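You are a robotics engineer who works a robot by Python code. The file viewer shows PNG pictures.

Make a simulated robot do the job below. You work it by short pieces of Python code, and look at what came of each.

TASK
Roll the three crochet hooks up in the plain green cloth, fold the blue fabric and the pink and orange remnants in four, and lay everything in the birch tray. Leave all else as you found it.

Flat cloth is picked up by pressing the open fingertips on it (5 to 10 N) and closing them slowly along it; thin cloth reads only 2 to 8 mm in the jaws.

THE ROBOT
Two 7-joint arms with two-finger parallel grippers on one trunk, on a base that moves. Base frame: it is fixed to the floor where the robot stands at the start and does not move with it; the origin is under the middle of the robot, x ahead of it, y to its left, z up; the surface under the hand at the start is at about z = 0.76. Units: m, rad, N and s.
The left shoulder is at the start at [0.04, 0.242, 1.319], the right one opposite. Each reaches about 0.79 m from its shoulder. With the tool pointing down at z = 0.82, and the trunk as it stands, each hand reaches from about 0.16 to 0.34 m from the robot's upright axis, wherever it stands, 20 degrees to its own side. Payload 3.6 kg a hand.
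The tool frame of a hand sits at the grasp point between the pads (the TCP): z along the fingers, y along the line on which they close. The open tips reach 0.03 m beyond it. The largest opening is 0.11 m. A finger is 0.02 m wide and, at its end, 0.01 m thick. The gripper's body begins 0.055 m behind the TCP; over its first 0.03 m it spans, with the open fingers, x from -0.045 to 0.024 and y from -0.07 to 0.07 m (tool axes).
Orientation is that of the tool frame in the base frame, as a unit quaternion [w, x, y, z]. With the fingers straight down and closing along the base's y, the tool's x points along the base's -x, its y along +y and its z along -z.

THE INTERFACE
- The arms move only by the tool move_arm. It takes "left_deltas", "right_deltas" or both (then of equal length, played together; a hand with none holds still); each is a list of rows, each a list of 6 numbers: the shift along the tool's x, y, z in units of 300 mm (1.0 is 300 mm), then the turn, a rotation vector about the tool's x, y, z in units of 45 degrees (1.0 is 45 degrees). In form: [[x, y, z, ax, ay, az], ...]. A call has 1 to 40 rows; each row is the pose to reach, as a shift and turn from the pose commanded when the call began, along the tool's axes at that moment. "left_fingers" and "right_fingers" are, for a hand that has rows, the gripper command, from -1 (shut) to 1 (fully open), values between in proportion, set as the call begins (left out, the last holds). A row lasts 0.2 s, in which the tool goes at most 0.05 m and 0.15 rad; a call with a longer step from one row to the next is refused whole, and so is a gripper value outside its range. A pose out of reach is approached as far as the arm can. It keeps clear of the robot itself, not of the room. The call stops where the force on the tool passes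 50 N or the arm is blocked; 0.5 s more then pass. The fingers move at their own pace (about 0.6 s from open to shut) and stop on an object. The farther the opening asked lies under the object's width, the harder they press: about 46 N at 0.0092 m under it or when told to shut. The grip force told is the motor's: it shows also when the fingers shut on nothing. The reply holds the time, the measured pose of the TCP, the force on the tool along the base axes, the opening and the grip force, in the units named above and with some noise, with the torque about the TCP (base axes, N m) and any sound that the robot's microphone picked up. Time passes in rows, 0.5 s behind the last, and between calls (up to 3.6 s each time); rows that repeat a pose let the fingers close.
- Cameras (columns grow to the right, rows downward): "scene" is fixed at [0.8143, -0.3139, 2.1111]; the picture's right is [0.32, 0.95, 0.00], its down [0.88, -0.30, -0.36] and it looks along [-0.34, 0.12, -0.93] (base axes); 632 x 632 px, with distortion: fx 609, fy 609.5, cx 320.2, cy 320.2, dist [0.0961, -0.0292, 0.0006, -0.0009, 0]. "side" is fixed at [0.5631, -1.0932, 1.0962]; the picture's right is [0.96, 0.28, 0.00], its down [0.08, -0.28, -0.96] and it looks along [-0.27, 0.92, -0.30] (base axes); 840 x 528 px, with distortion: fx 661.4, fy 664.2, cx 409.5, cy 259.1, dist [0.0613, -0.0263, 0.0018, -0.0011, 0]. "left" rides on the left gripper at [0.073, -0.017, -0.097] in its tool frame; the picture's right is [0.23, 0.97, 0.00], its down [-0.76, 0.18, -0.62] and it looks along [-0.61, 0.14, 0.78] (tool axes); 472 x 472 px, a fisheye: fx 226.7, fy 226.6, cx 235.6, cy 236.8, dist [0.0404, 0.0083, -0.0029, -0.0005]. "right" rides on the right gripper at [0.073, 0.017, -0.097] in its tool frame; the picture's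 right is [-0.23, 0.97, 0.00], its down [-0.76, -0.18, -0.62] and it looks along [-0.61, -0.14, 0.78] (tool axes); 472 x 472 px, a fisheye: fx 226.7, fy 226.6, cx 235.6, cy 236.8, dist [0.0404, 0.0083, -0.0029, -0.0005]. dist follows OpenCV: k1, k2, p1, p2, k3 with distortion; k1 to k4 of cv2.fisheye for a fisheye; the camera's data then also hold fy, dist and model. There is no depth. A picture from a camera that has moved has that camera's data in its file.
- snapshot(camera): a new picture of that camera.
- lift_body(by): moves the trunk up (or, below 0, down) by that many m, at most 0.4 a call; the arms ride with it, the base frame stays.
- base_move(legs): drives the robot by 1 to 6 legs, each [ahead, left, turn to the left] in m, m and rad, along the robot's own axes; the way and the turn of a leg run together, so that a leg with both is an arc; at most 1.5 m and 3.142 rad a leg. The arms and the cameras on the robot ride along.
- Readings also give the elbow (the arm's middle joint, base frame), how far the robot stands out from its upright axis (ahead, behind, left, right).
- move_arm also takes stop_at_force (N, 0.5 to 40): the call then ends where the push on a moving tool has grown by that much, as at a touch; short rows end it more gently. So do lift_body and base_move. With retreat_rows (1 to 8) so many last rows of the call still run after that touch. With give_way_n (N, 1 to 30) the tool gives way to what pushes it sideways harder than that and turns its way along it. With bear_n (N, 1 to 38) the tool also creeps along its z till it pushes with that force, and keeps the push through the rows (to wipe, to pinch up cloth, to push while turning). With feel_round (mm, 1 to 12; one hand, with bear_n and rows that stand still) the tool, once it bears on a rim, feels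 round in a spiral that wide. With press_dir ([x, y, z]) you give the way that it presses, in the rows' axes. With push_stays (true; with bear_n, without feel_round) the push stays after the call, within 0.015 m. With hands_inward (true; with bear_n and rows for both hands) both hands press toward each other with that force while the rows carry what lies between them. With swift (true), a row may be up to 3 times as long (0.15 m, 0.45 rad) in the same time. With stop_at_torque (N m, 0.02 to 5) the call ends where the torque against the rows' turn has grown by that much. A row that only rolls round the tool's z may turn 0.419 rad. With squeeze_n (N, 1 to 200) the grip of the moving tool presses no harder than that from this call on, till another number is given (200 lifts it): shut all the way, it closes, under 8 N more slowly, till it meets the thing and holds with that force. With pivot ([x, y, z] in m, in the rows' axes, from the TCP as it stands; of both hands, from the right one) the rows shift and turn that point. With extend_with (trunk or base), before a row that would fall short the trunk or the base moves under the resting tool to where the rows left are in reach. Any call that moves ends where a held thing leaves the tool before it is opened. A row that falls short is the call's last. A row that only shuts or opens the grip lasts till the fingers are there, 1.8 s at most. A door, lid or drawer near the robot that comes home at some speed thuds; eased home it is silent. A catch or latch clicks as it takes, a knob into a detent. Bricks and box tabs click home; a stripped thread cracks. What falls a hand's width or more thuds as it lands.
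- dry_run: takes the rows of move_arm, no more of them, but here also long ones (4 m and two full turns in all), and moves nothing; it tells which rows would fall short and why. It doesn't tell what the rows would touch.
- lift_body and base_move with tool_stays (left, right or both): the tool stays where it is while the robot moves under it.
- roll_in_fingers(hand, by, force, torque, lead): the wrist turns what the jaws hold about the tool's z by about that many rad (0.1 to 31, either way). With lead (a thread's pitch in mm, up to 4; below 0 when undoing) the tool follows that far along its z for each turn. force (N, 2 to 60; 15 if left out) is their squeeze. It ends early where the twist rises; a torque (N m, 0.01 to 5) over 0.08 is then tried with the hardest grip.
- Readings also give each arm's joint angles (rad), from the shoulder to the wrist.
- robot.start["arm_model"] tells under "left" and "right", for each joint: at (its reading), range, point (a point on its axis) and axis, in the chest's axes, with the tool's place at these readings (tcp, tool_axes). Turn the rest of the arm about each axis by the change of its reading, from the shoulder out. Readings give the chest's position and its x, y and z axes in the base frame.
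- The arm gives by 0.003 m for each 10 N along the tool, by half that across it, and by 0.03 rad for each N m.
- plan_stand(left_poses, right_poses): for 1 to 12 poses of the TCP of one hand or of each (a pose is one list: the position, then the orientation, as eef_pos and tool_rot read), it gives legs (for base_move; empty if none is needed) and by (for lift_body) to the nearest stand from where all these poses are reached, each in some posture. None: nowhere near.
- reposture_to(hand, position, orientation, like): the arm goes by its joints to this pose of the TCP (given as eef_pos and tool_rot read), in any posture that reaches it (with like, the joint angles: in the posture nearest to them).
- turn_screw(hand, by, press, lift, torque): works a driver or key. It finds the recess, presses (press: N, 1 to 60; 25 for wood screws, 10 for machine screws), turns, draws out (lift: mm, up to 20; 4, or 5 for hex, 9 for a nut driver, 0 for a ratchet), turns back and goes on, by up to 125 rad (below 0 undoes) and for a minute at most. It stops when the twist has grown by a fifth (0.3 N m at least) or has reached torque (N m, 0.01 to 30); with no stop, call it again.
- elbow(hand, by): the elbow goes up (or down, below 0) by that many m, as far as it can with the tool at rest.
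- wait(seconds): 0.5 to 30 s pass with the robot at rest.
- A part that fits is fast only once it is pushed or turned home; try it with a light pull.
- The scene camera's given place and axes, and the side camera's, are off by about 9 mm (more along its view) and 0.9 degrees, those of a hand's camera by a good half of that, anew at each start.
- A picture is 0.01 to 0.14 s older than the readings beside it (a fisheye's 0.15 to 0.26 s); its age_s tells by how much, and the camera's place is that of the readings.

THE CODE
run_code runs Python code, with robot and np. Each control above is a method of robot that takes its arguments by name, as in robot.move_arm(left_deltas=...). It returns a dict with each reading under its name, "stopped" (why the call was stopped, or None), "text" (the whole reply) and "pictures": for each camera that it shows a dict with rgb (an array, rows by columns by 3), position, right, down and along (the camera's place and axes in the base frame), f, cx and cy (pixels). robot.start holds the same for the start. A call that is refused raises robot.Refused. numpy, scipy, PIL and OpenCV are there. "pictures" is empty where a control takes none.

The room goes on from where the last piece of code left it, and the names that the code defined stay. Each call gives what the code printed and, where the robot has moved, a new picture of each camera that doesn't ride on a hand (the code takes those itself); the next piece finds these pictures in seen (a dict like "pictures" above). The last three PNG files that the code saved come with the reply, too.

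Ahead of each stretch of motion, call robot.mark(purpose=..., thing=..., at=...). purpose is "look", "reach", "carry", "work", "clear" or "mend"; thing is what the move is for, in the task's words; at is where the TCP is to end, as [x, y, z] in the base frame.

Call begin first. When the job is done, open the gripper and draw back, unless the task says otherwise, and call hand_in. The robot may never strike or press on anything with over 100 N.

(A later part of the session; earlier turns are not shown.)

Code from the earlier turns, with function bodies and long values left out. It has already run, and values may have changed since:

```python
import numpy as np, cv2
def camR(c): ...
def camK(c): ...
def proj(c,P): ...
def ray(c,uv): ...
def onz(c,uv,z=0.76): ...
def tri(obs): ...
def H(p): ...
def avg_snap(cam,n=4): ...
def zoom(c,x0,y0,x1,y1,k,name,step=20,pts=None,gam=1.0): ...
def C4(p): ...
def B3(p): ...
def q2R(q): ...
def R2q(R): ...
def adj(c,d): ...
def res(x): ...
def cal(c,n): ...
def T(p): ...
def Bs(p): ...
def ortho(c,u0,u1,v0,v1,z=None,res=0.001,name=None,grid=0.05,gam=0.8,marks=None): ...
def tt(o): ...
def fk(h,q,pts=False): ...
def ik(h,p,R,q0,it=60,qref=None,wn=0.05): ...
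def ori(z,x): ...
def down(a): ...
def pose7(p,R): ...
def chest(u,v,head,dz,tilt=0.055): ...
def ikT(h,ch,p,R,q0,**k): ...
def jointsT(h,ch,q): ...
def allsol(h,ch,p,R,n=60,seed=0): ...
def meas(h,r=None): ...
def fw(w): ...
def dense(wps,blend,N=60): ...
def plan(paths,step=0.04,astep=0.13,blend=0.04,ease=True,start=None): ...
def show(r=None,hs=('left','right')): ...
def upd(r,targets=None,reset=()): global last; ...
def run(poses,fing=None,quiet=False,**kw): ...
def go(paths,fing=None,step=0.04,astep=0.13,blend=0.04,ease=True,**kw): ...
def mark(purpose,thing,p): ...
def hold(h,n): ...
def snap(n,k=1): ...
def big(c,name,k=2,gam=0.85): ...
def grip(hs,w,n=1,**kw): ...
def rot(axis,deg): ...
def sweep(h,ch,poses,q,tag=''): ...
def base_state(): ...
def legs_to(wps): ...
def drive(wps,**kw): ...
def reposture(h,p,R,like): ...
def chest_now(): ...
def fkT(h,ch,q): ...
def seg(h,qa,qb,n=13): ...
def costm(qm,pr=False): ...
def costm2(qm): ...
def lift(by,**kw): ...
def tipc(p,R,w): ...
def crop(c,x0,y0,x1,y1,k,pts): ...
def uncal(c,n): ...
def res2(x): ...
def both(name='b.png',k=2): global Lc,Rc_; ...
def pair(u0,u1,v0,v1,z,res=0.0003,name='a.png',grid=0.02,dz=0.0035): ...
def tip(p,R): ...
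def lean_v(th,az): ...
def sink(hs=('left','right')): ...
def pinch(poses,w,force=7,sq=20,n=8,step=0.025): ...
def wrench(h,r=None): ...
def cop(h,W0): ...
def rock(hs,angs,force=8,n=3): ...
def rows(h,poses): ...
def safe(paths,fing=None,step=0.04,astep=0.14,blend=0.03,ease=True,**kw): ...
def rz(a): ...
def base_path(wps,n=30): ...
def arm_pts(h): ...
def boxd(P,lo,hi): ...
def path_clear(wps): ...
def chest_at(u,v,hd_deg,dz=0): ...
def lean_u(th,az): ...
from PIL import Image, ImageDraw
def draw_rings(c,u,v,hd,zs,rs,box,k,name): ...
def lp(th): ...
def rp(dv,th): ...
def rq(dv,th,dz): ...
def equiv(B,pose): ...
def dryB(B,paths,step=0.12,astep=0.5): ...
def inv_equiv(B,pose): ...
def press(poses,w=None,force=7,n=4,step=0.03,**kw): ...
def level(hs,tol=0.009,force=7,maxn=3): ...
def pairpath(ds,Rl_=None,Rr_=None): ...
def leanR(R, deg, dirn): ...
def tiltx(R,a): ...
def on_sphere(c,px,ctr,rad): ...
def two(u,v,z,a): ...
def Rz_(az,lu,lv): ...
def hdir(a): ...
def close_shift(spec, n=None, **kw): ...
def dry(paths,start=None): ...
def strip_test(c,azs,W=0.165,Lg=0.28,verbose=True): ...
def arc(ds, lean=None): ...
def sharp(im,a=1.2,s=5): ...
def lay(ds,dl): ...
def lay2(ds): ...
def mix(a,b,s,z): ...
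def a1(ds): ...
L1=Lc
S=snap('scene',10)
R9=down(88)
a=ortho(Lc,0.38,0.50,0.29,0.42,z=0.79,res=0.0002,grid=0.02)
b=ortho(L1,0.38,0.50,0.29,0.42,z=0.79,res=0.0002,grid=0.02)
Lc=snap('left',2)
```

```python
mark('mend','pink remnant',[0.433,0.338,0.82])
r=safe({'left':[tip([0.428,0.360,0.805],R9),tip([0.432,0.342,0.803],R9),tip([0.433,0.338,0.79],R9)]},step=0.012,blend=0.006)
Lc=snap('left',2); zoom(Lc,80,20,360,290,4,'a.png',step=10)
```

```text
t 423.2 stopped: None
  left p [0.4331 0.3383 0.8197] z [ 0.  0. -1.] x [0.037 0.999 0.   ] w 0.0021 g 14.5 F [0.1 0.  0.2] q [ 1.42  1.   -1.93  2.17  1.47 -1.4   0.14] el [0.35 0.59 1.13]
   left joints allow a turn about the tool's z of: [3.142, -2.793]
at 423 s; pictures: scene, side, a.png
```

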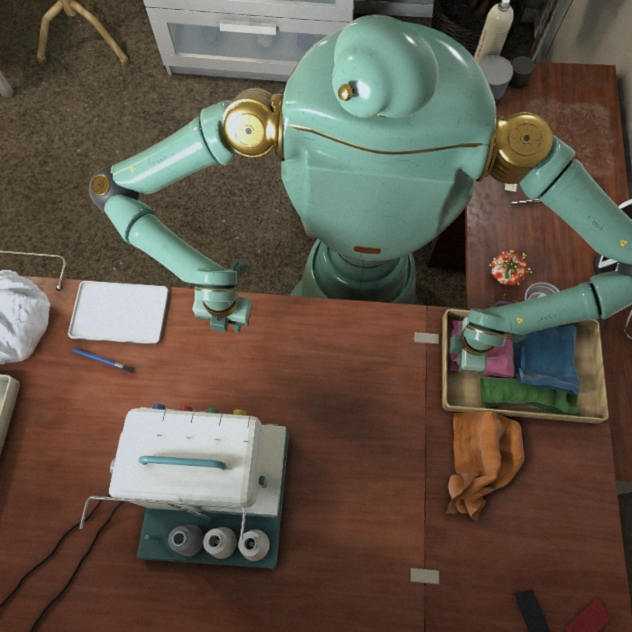

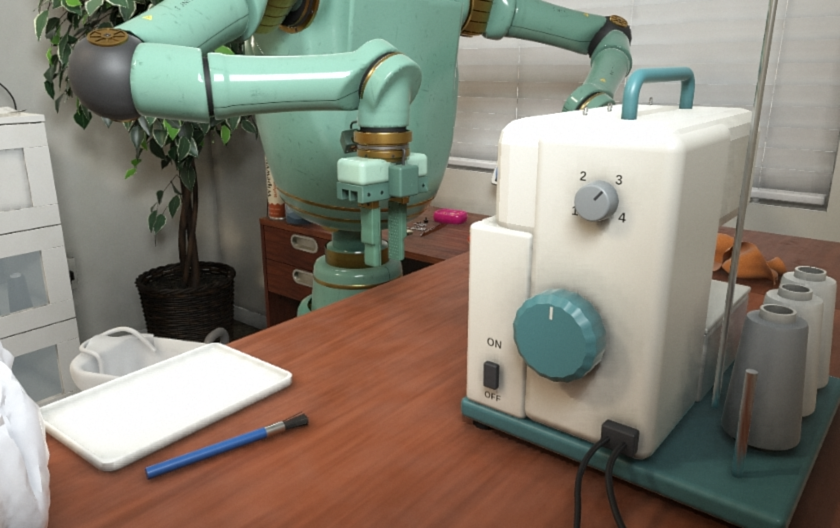

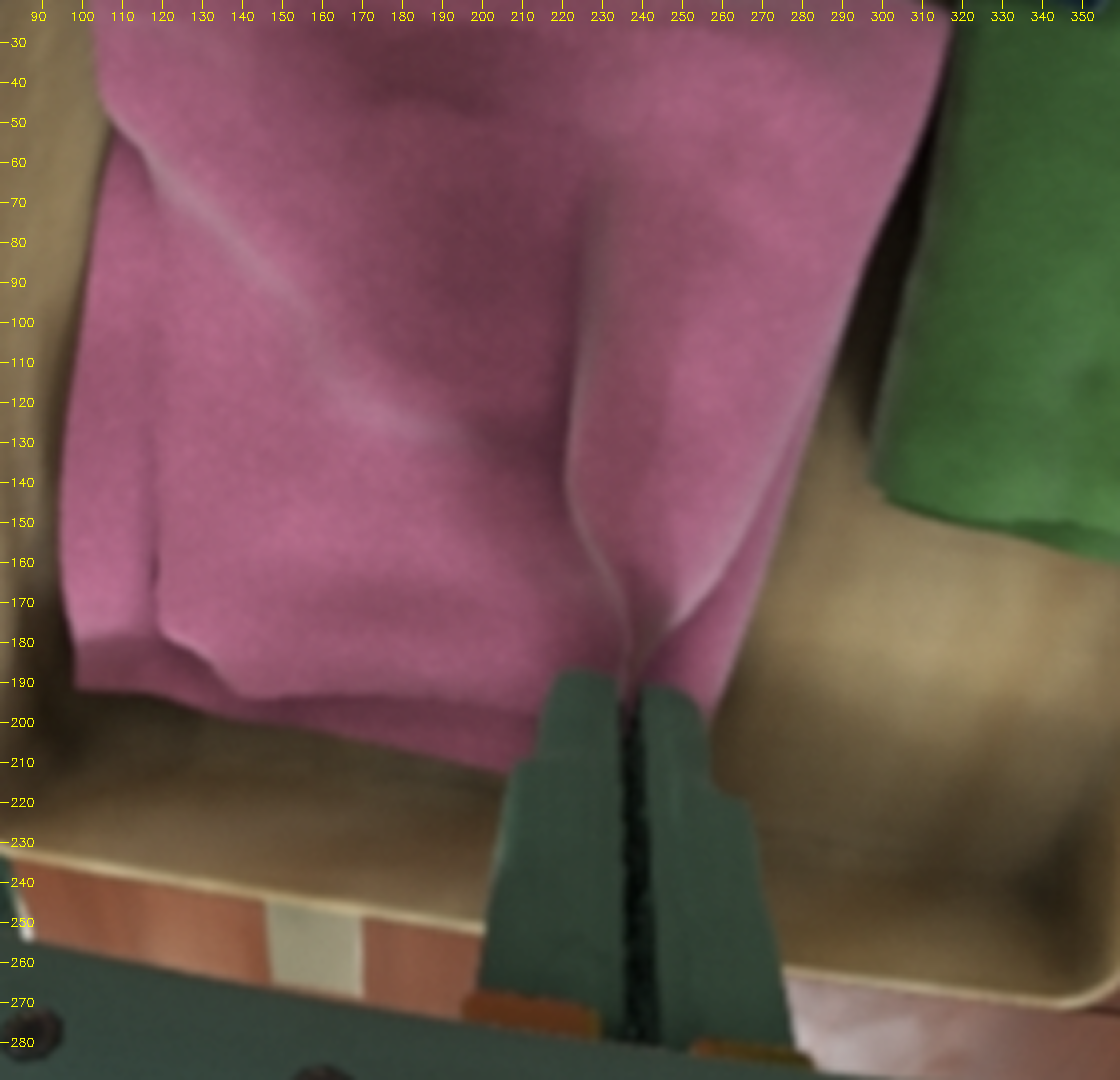

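```python
mark('clear','pink remnant',[0.44,0.34,0.86])
r=safe({'left':[tip([0.435,0.338,0.788],R9),tip([0.445,0.338,0.79],R9),tip([0.447,0.339,0.83],R9)]},{'left':0.024},step=0.009,blend=0.006)
Lp=snap('left',2)
Rh=leanR(down(20),15,[-1,0])
mark('reach','orange remnant',[0.66,0.35,0.91])
r=safe({'left':[tip([0.50,0.345,0.875],down(70)),tip([0.66,0.355,0.885],Rh)]},{'left':0.035},step=0.04,blend=0.05)
Lc=snap('left',5); zoom(Lc,60,40,400,310,4,'a.png',gam=0.9); S=snap('scene',4); ortho(S,0.28,0.56,0.26,0.66,z=0.78,res=0.0004,name='b.png',grid=0.05)
```

```text
t 425.1 stopped: None
  left p [0.4473 0.339  0.8603] z [ 0.  0. -1.] x [0.037 0.999 0.   ] w 0.0239 g 0.0 F [0.  0.  0.2] q [ 1.52  1.02 -1.9   2.2   1.62 -1.48  0.13] el [0.35 0.59 1.15]
   left joints allow a turn about the tool's z of: [3.142, -2.793]
t 427.7 stopped: None
  left p [0.6525 0.3552 0.9137] z [ 0.258  0.001 -0.966] x [0.906 0.347 0.242] w 0.035 g 0.0 F [-0.3 -0.3  0.2] q [ 1.56  0.83 -1.67  1.62  1.66 -1.43 -1.46] el [0.4  0.55 1.16]
   left joints allow a turn about the tool's z of: [1.396, -4.363]
at 428 s; pictures: scene, side, a.png, b.png
```

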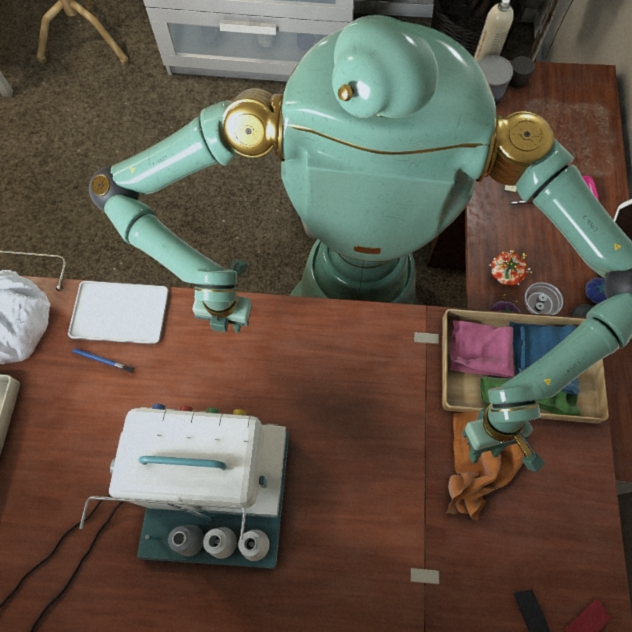

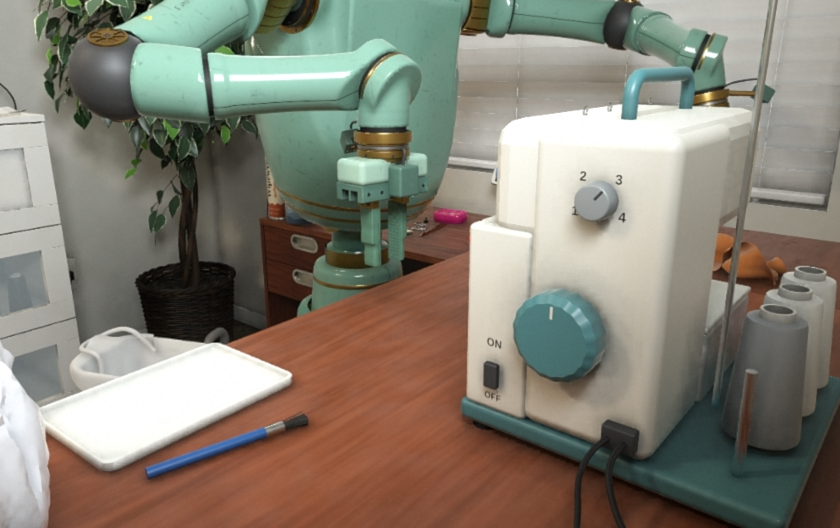

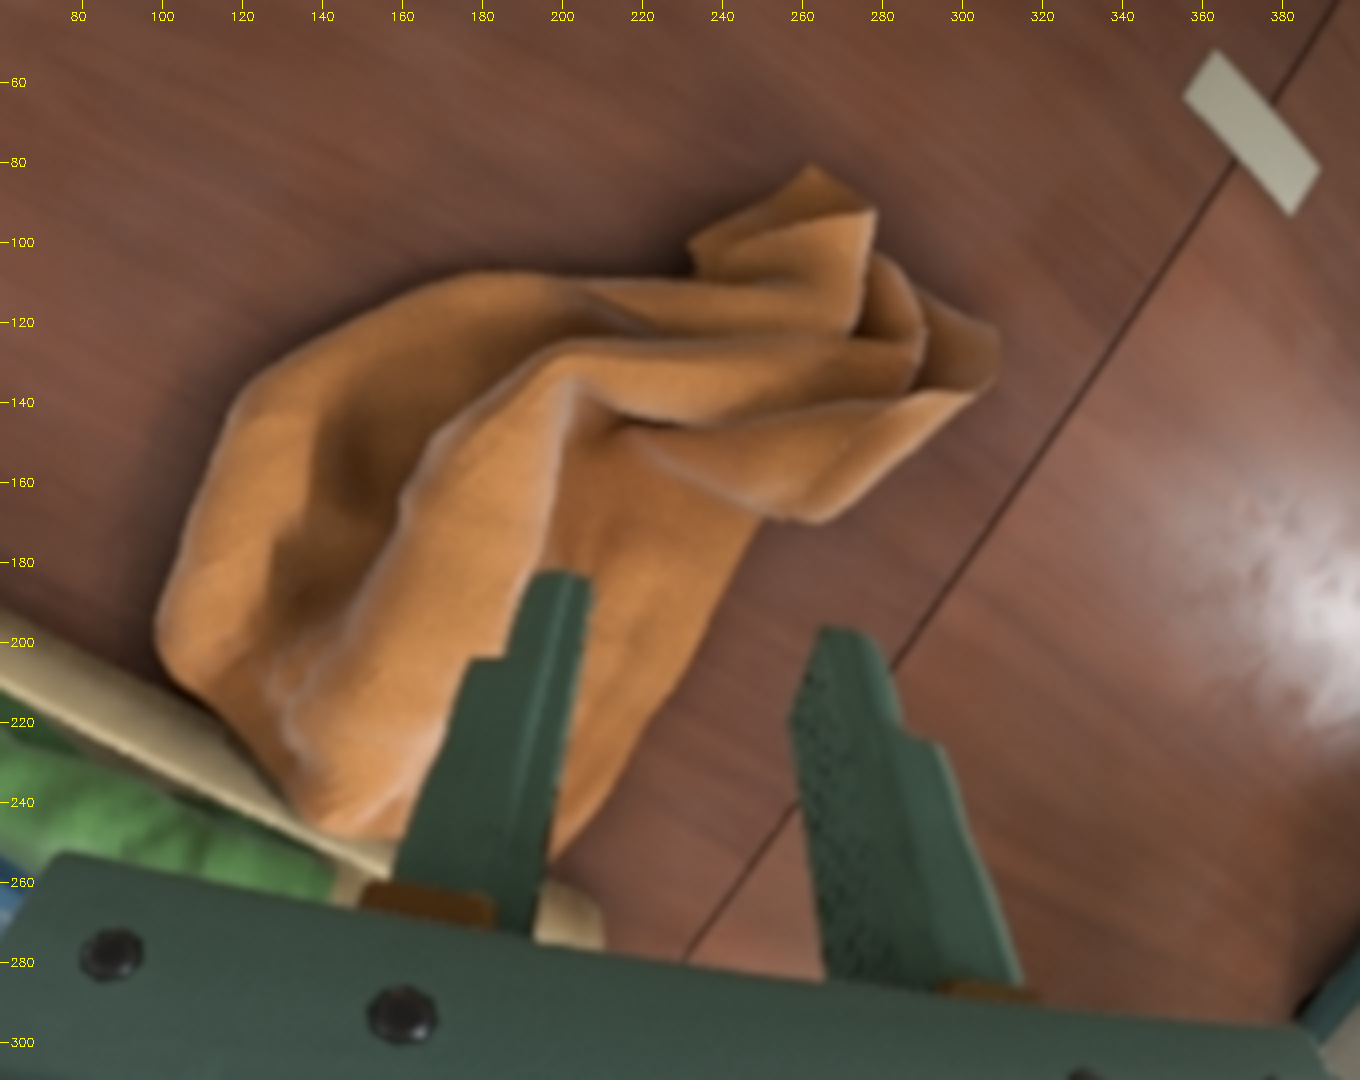

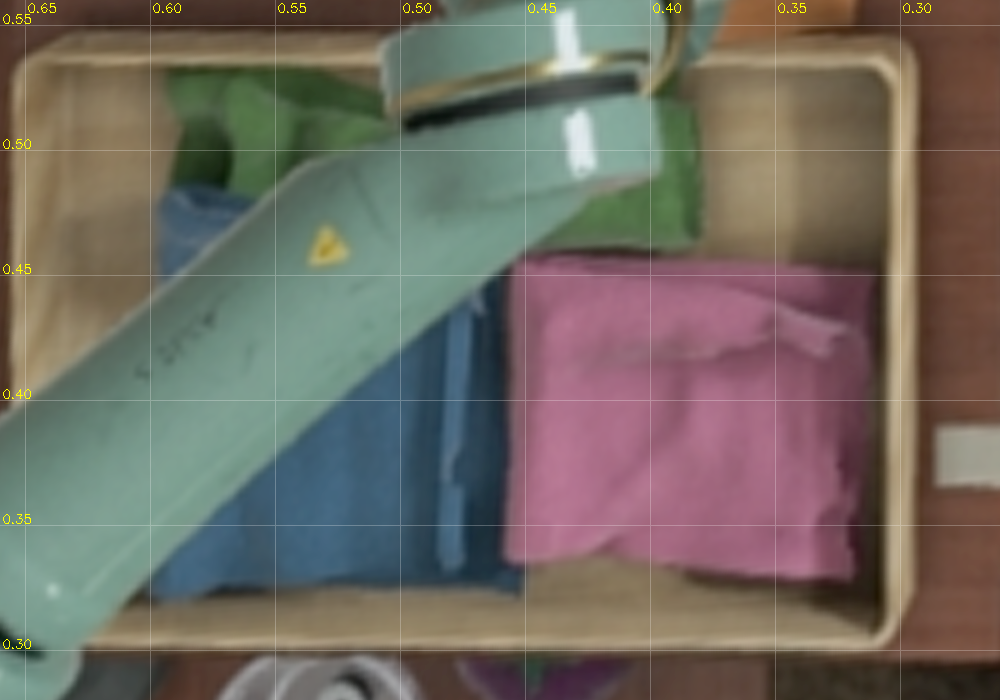

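```python
L1=Lc
for az,ln in [(-25,28),(-25,34),(-10,28),(-10,34)]:
    R=leanR(down(az),ln,[-np.cos(np.radians(az)),-np.sin(np.radians(az))])
    print(az,ln,dry({'left':[tip([0.74,0.31,0.84],R),tip([0.765,0.305,0.77],R)]})[:160])
Rh=leanR(down(-20),30,[-np.cos(np.radians(-20)),-np.sin(np.radians(-20))])
mark('reach','orange remnant',tip([0.74,0.30,0.835],Rh)[0])
r=safe({'left':[tip([0.735,0.30,0.835],Rh)]},{'left':0.035},step=0.035)
Lc=snap('left',6); zoom(Lc,110,70,330,260,6,'a.png',gam=0.8,step=10); ortho(Lc,0.66,0.82,0.26,0.42,z=0.775,res=0.0002,grid=0.02,name='b.png',gam=0.7)
```

```text
-25 28 every row is in reach
-25 34 every row is in reach
-10 28 every row is in reach
-10 34 every row is in reach
t 429.5 stopped: None
  left p [0.721  0.3053 0.8608] z [ 0.471 -0.169 -0.866] x [ 0.813 -0.297  0.501] w 0.035 g 0.1 F [-0.7 -1.   0.9] q [ 1.4   0.67 -1.64  1.36  1.34 -0.94 -2.31] el [0.42 0.51 1.12]
   left joints allow a turn about the tool's z of: [0.698, -5.411]
at 429 s; pictures: scene, side, a.png, b.png
```

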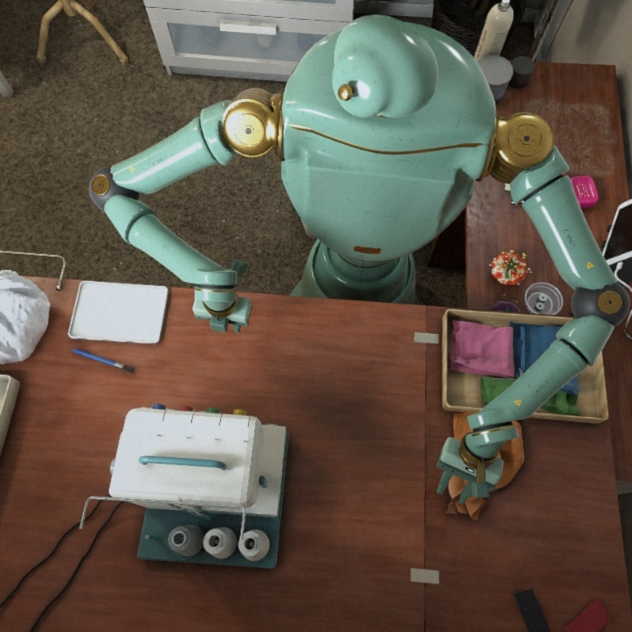

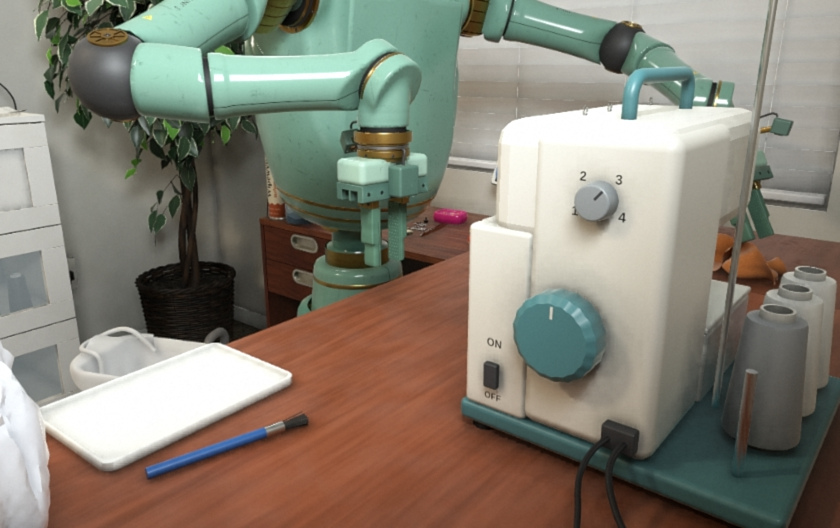

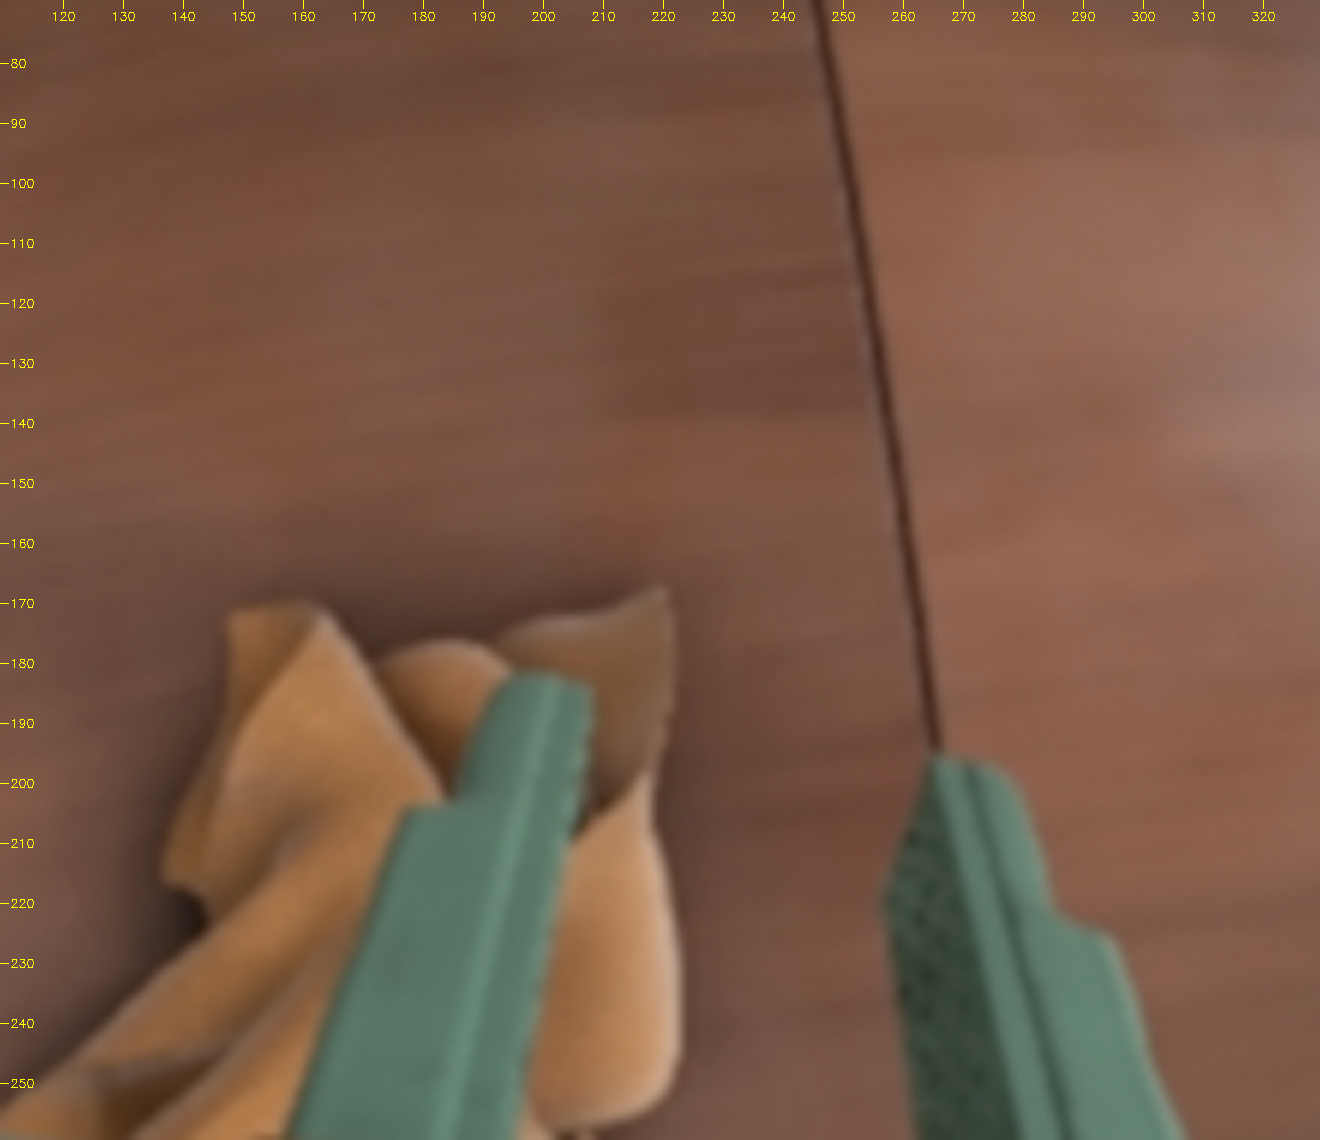

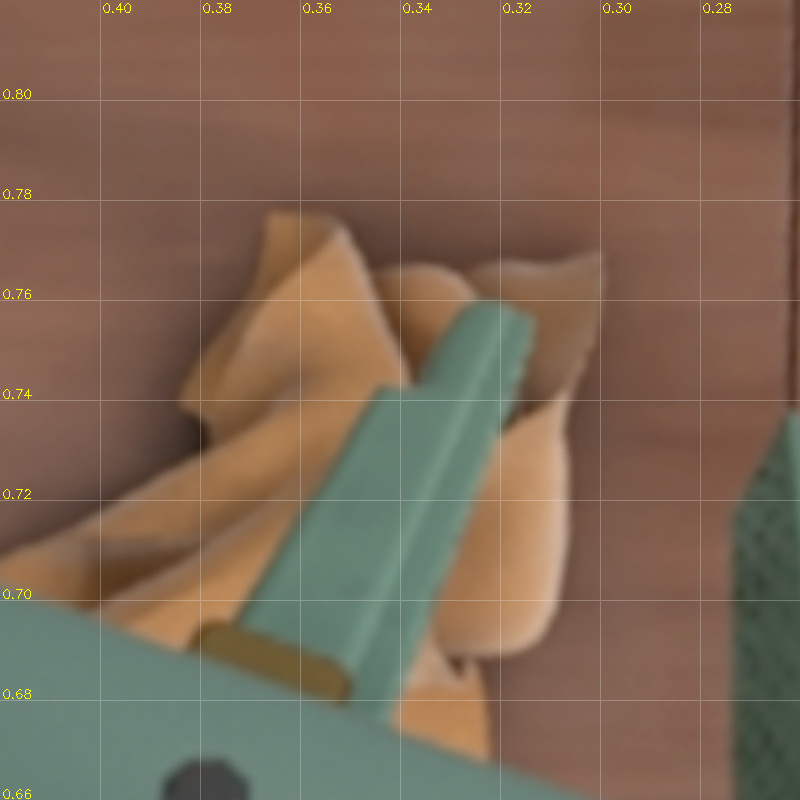

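```python
for nm,a,b in [('Q',(308,122),(220,167.5)),('Q2',(308,134),(220,167.5)),('cone peak',(303,138),(217.5,198)),('S',(262,81),(148,171.5)),('S2',(278,92),(163,171.5)),('S3',(232,100),(136.5,216))]:
    o=tri([(L1,a),(Lc,b)]); print(nm,T(o[0]).round(4),np.round(o[1],1).tolist())
for az,ln in [(-10,10),(-10,15),(-10,20),(-10,24)]:
    R=leanR(down(az),ln,[-np.cos(np.radians(az)),-np.sin(np.radians(az))])
    print(az,ln,dry({'left':[tip([0.755,0.305,0.82],R),tip([0.758,0.305,0.768],R),tip([0.76,0.319,0.768],R)]})[:160])
```

```text
Q [0.77   0.2995 0.7703] [[0.0, -0.2], [0.2, 0.2]]
Q2 [0.7619 0.2978 0.7813] [[1.6, -6.0], [4.1, 7.0]]
cone peak [0.7417 0.3079 0.8061] [[-0.0, -0.2], [0.2, 0.2]]
S [0.7798 0.3694 0.76  ] [[0.1, -0.5], [0.4, 0.5]]
S2 [0.7733 0.3508 0.7806] [[0.1, -0.7], [0.5, 0.7]]
S3 [0.739  0.3858 0.77  ] [[0.0, -0.3], [0.2, 0.3]]
-10 10 every row is in reach
-10 15 every row is in reach
-10 20 every row is in reach
-10 24 every row is in reach
at 429 s; pictures: scene, side
```

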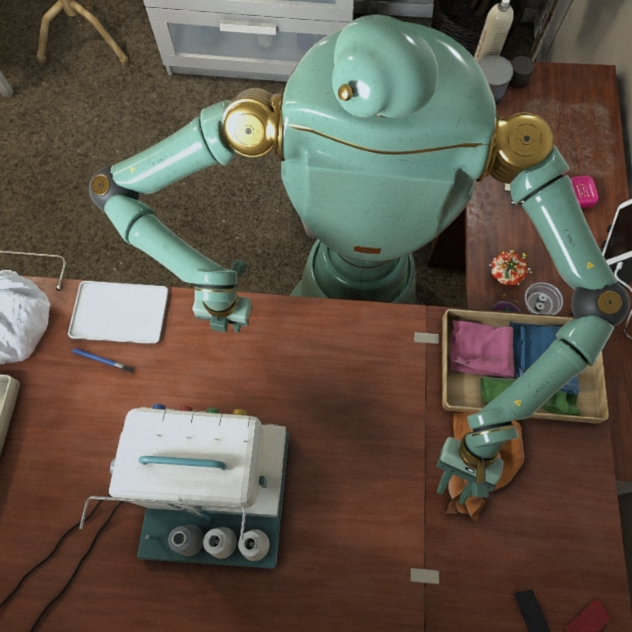

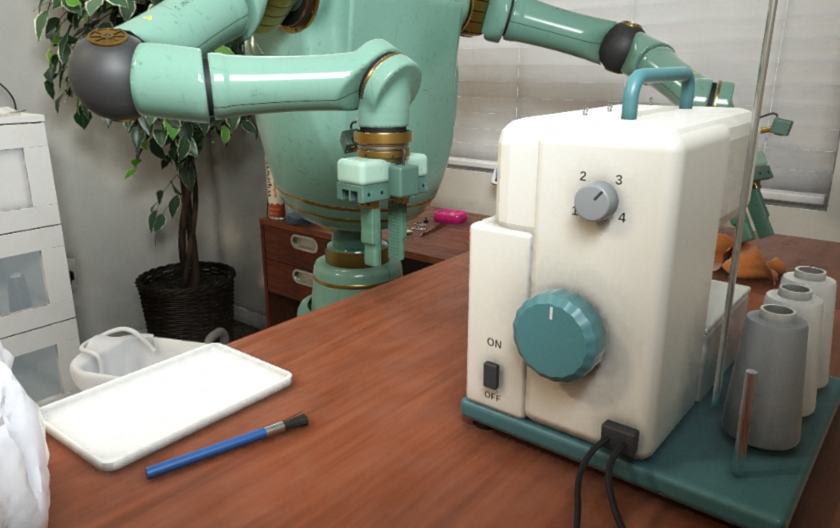

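```python
Rh=leanR(down(-10),11,[-np.cos(np.radians(-10)),-np.sin(np.radians(-10))])
dq=np.array([np.cos(np.radians(80)),np.sin(np.radians(80)),0])
mark('reach','orange remnant',tip([0.762,0.304,0.768],Rh)[0])
r=safe({'left':[tip([0.764,0.304,0.81],Rh),tip([0.762,0.304,0.768],Rh)]},{'left':0.033},step=0.022,blend=0.015)
L2=snap('left',3); zoom(L2,130,110,330,290,5,'a.png',gam=0.7,step=10)
```

```text
t 431.1 stopped: None
  left p [0.756  0.3059 0.7976] z [ 0.184 -0.034 -0.982] x [ 0.968 -0.169  0.187] w 0.032 g 0.0 F [-0.2 -0.2  0.4] q [ 1.34  0.1  -1.52  0.24  1.8  -1.21 -2.78] el [0.45 0.34 1.09]
   left joints allow a turn about the tool's z of: [0.175, -5.76]
at 431 s; pictures: scene, side, a.png
```

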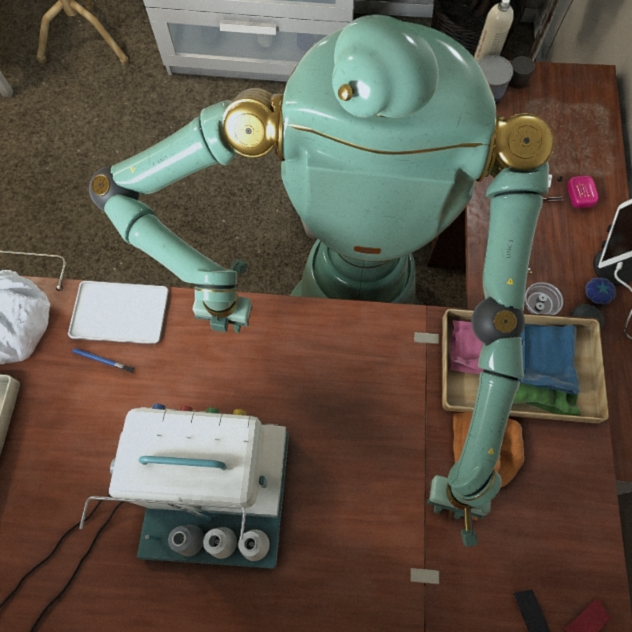

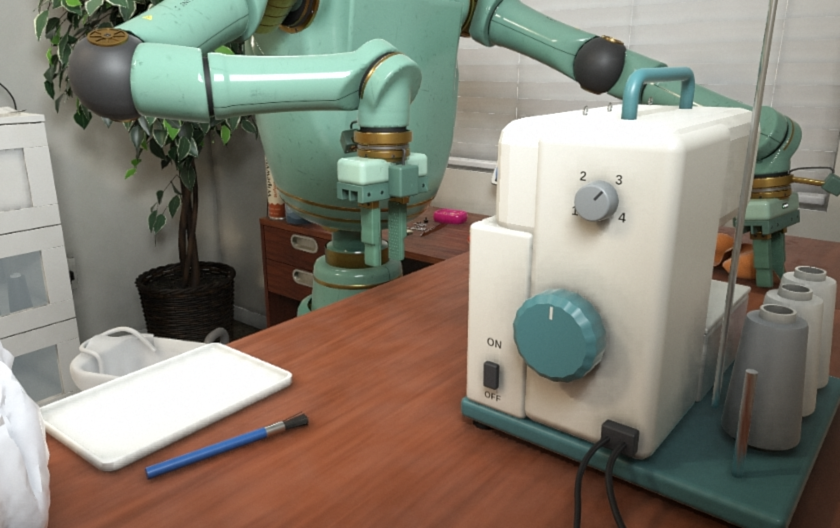

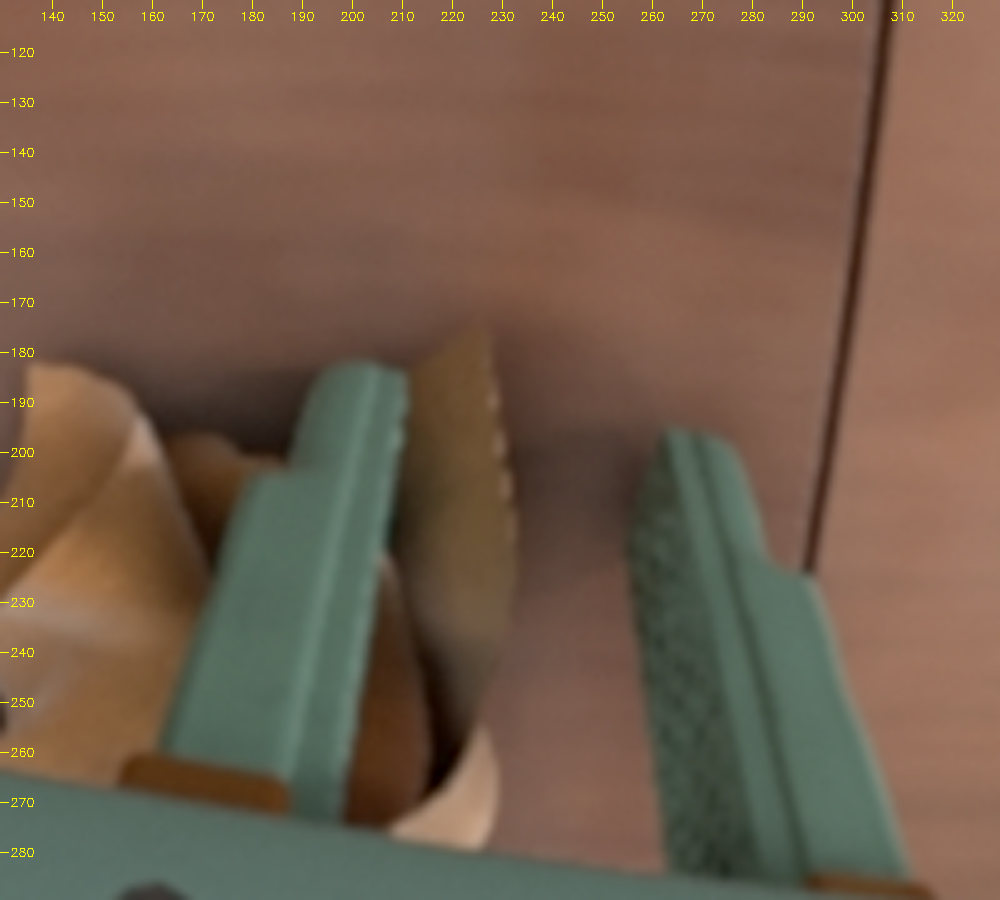

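```python
r=close_shift({'left':(np.array([0.0015,0.0135,0.0]),0.032)},squeeze_n=20)
Lc=snap('left',3); zoom(Lc,130,110,330,290,5,'a.png',gam=0.7,step=10)
```

```text
t 433.7 stopped: None
  left p [0.7566 0.3186 0.7973] z [ 0.186 -0.033 -0.982] x [ 0.967 -0.169  0.189] w 0.0016 g 19.0 F [-0.3 -0.3  0.5] q [ 1.34  0.12 -1.52  0.23  1.81 -1.21 -2.81] el [0.45 0.34 1.09]
   left joints allow a turn about the tool's z of: [0.175, -5.76]
at 434 s; pictures: scene, side, a.png
```

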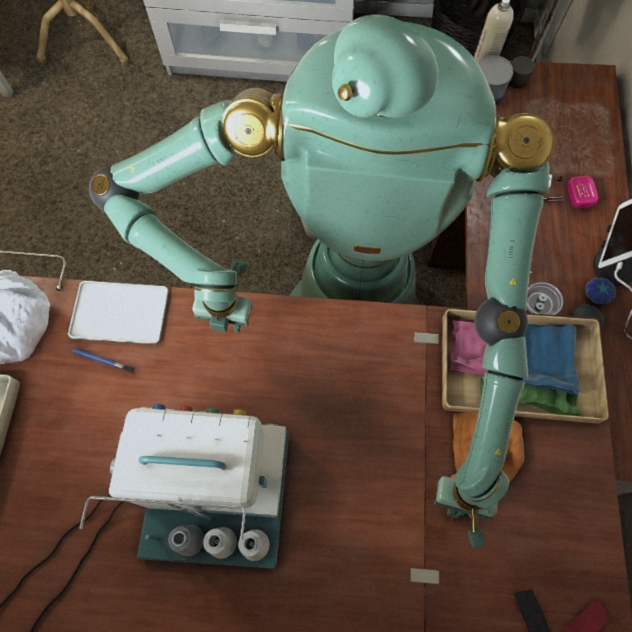

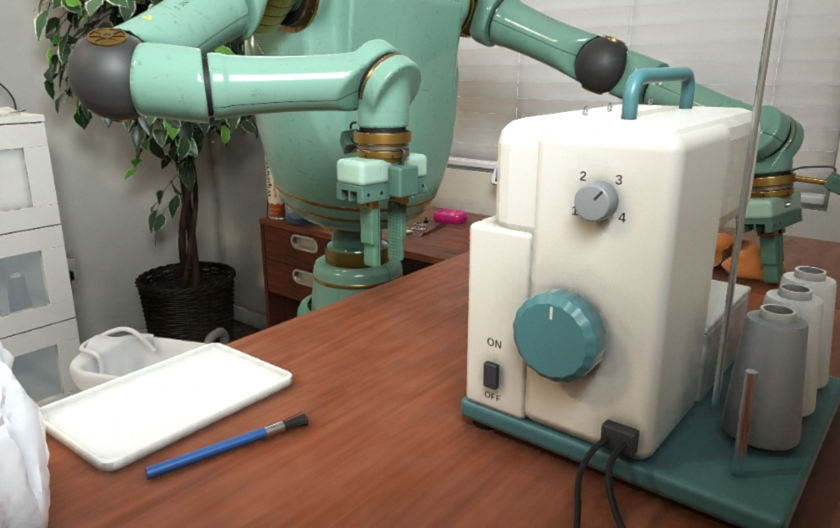

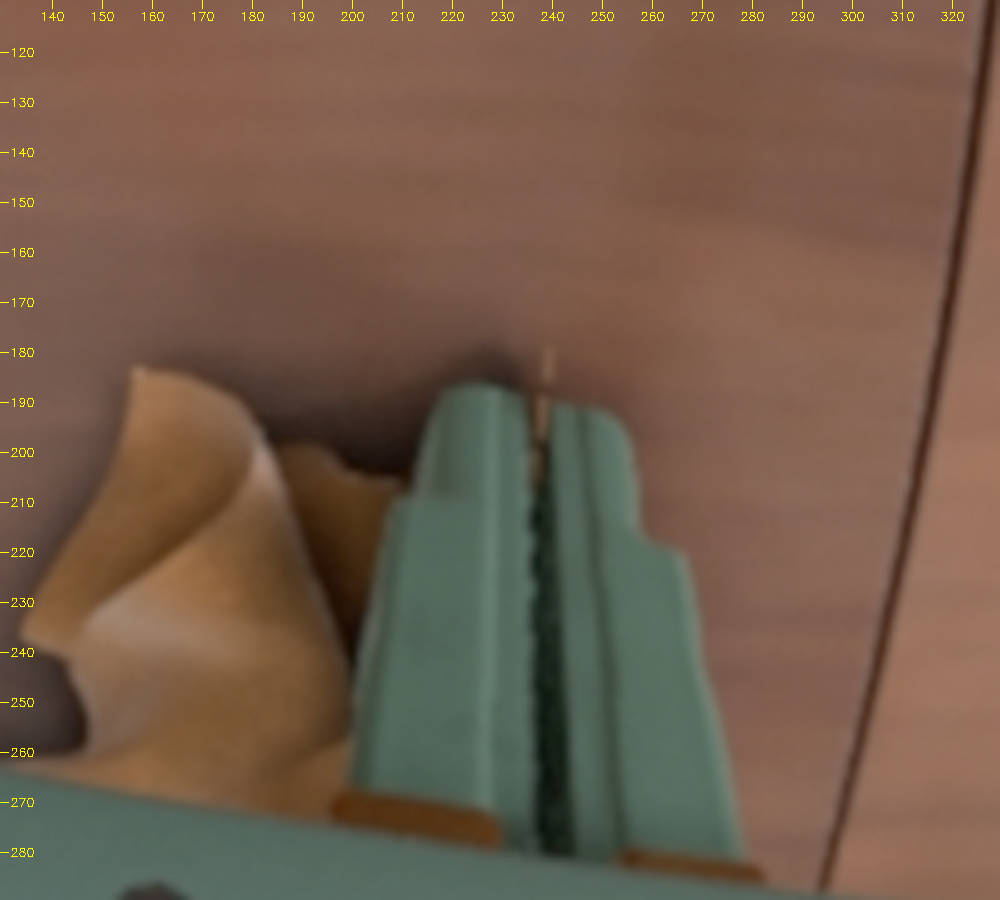

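```python
mark('work','orange remnant',[0.43,0.10,1.15])
r=safe({'left':[tip([0.745,0.29,0.86],leanR(down(0),14,[-1,0])),(np.array([0.68,0.19,1.03]),leanR(down(30),12,[-1,0.2])),(np.array([0.57,0.11,1.13]),leanR(down(60),5,[-1,0.2])),(np.array([0.43,0.10,1.15]),down(78))]},step=0.036,blend=0.06)
both('b.png'); S=snap('scene',3); zoom(S,290,250,460,450,5,'a.png',gam=0.9)
```

```text
t 437.8 stopped: None
  left p [0.4298 0.1    1.1496] z [-0.     0.003 -1.   ] x [0.207 0.978 0.003] w 0.0016 g 19.1 F [ 0.3 -0.4  0.1] q [ 2.42  0.24 -1.82  1.9   2.69 -1.58  0.24] el [0.4  0.38 1.39]
   left joints allow a turn about the tool's z of: [4.014, -2.967]
at 439 s; pictures: scene, side, b.png, a.png
```

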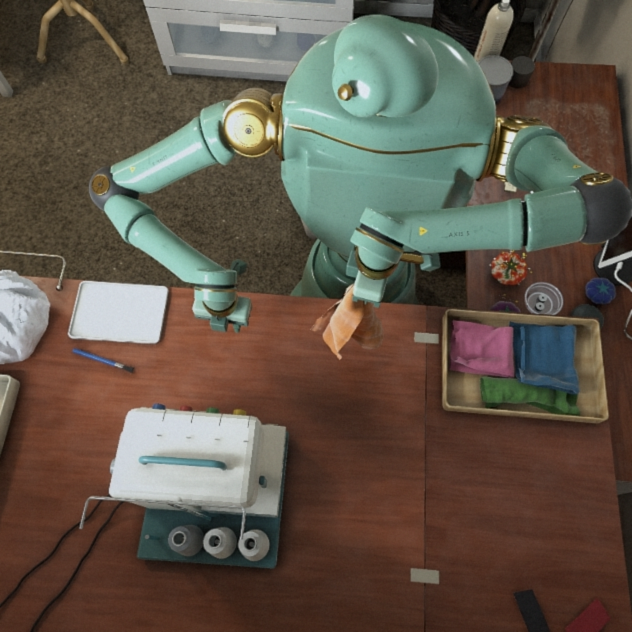

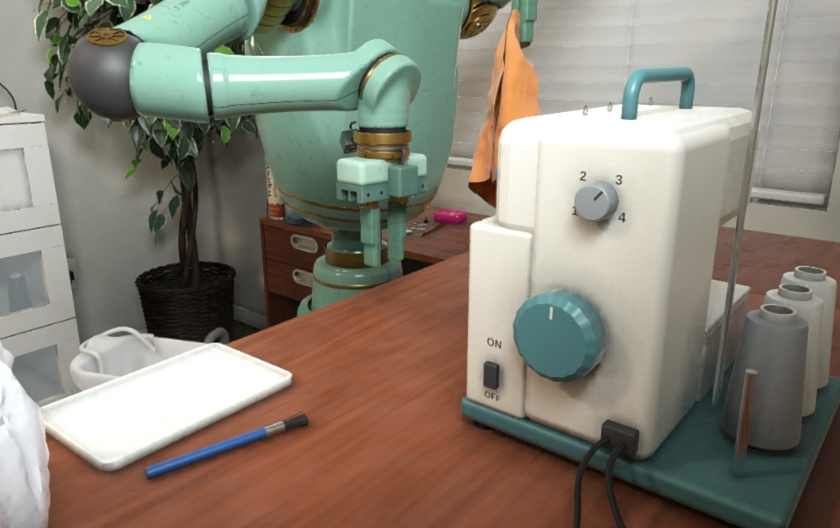

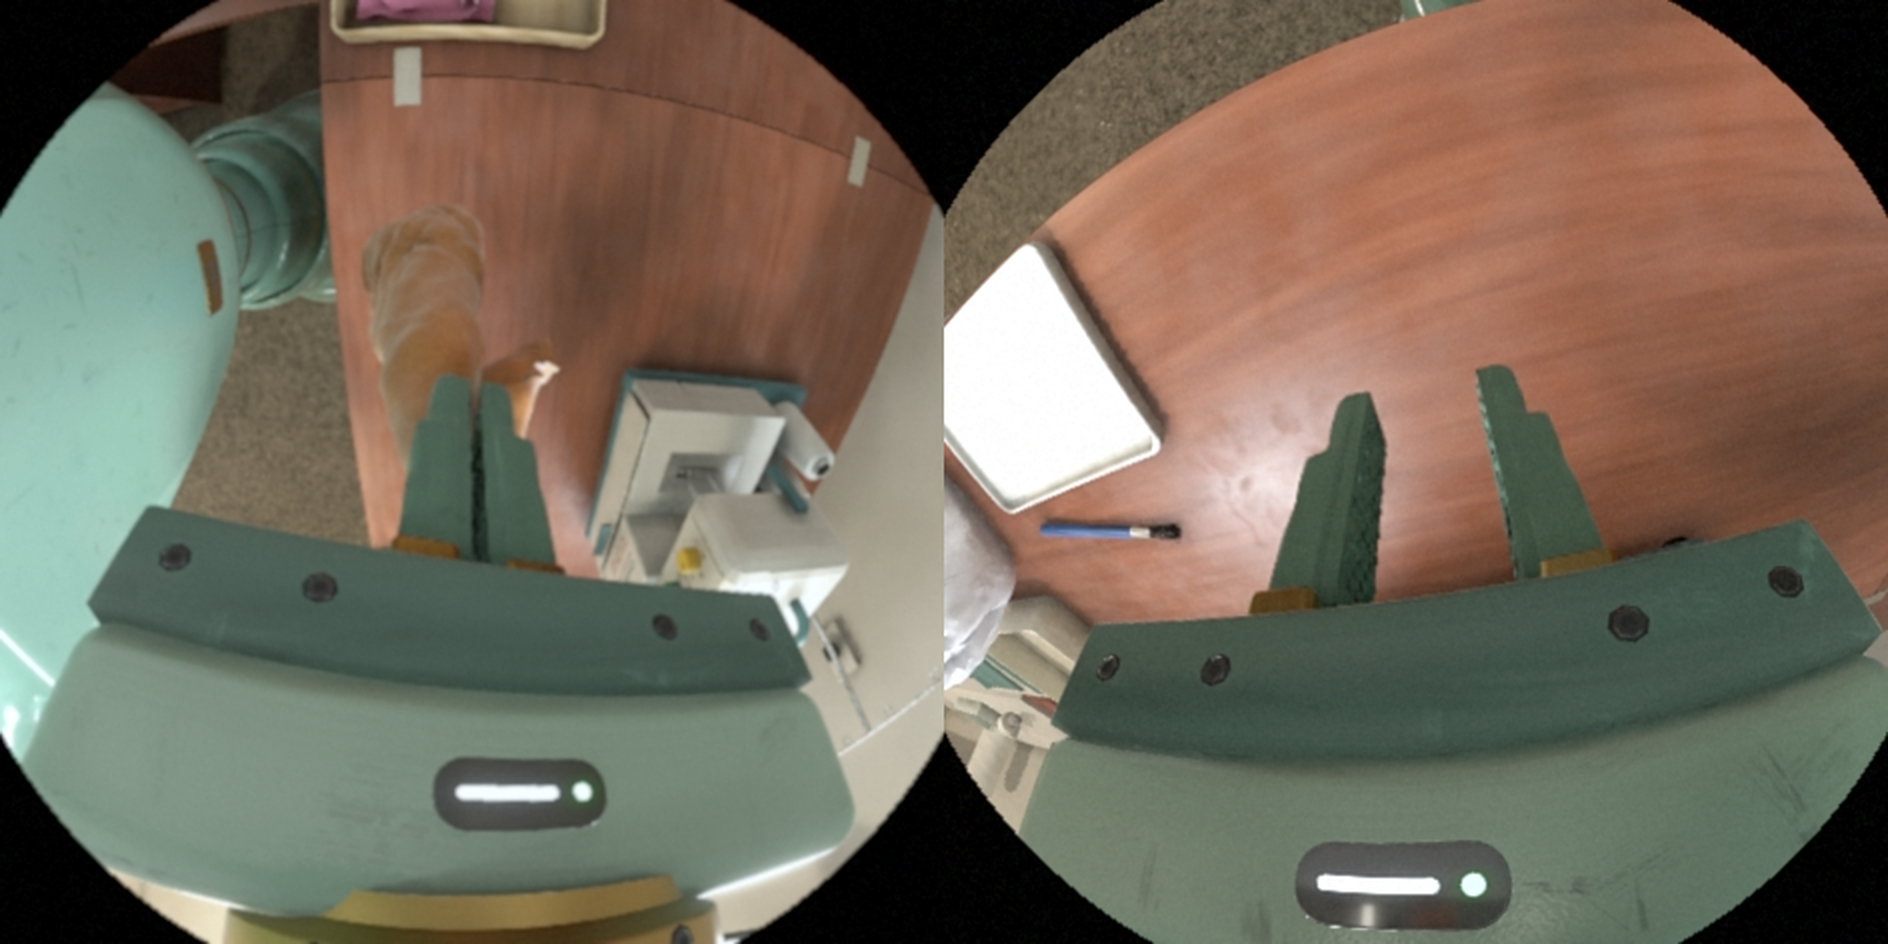

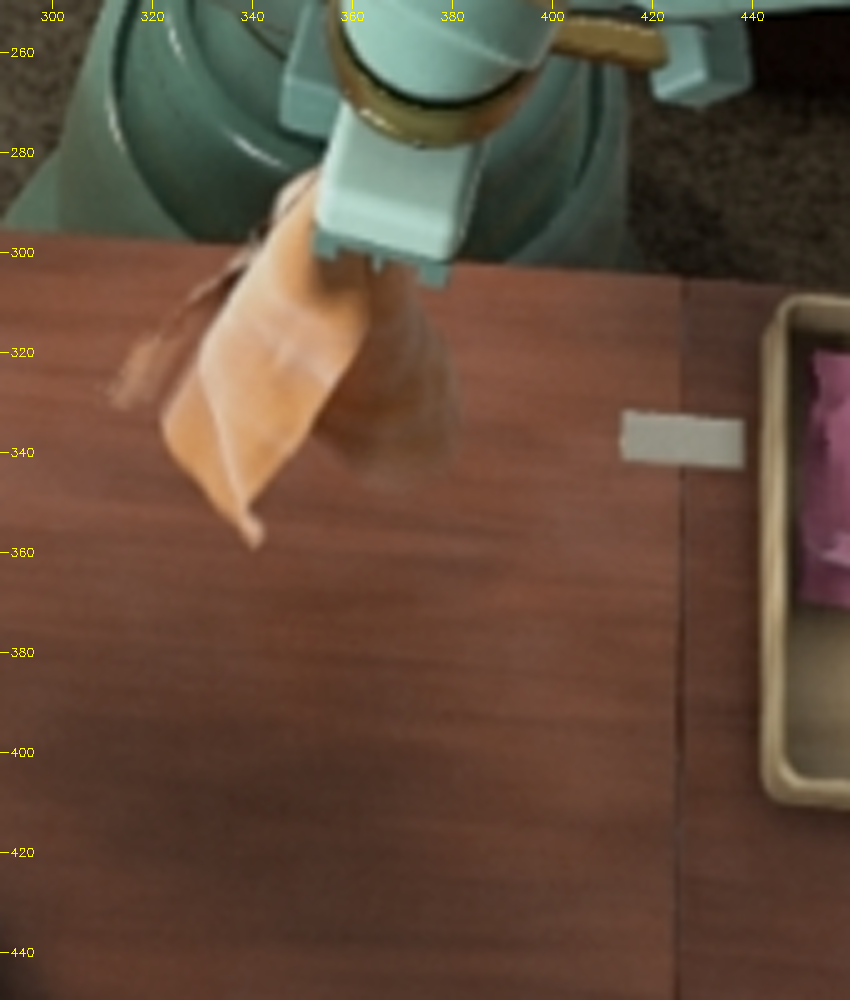

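```python
S=snap('scene',6); Sd=snap('side',4); Lc=snap('left',4)
zoom(S,295,270,395,370,9,'a.png',gam=1.0,step=10); zoom(Sd,440,0,560,230,5,'b.png',step=10); zoom(Lc,165,90,300,250,6,'c.png',step=10)
```

```text
at 441 s; pictures: a.png, b.png, c.png
```

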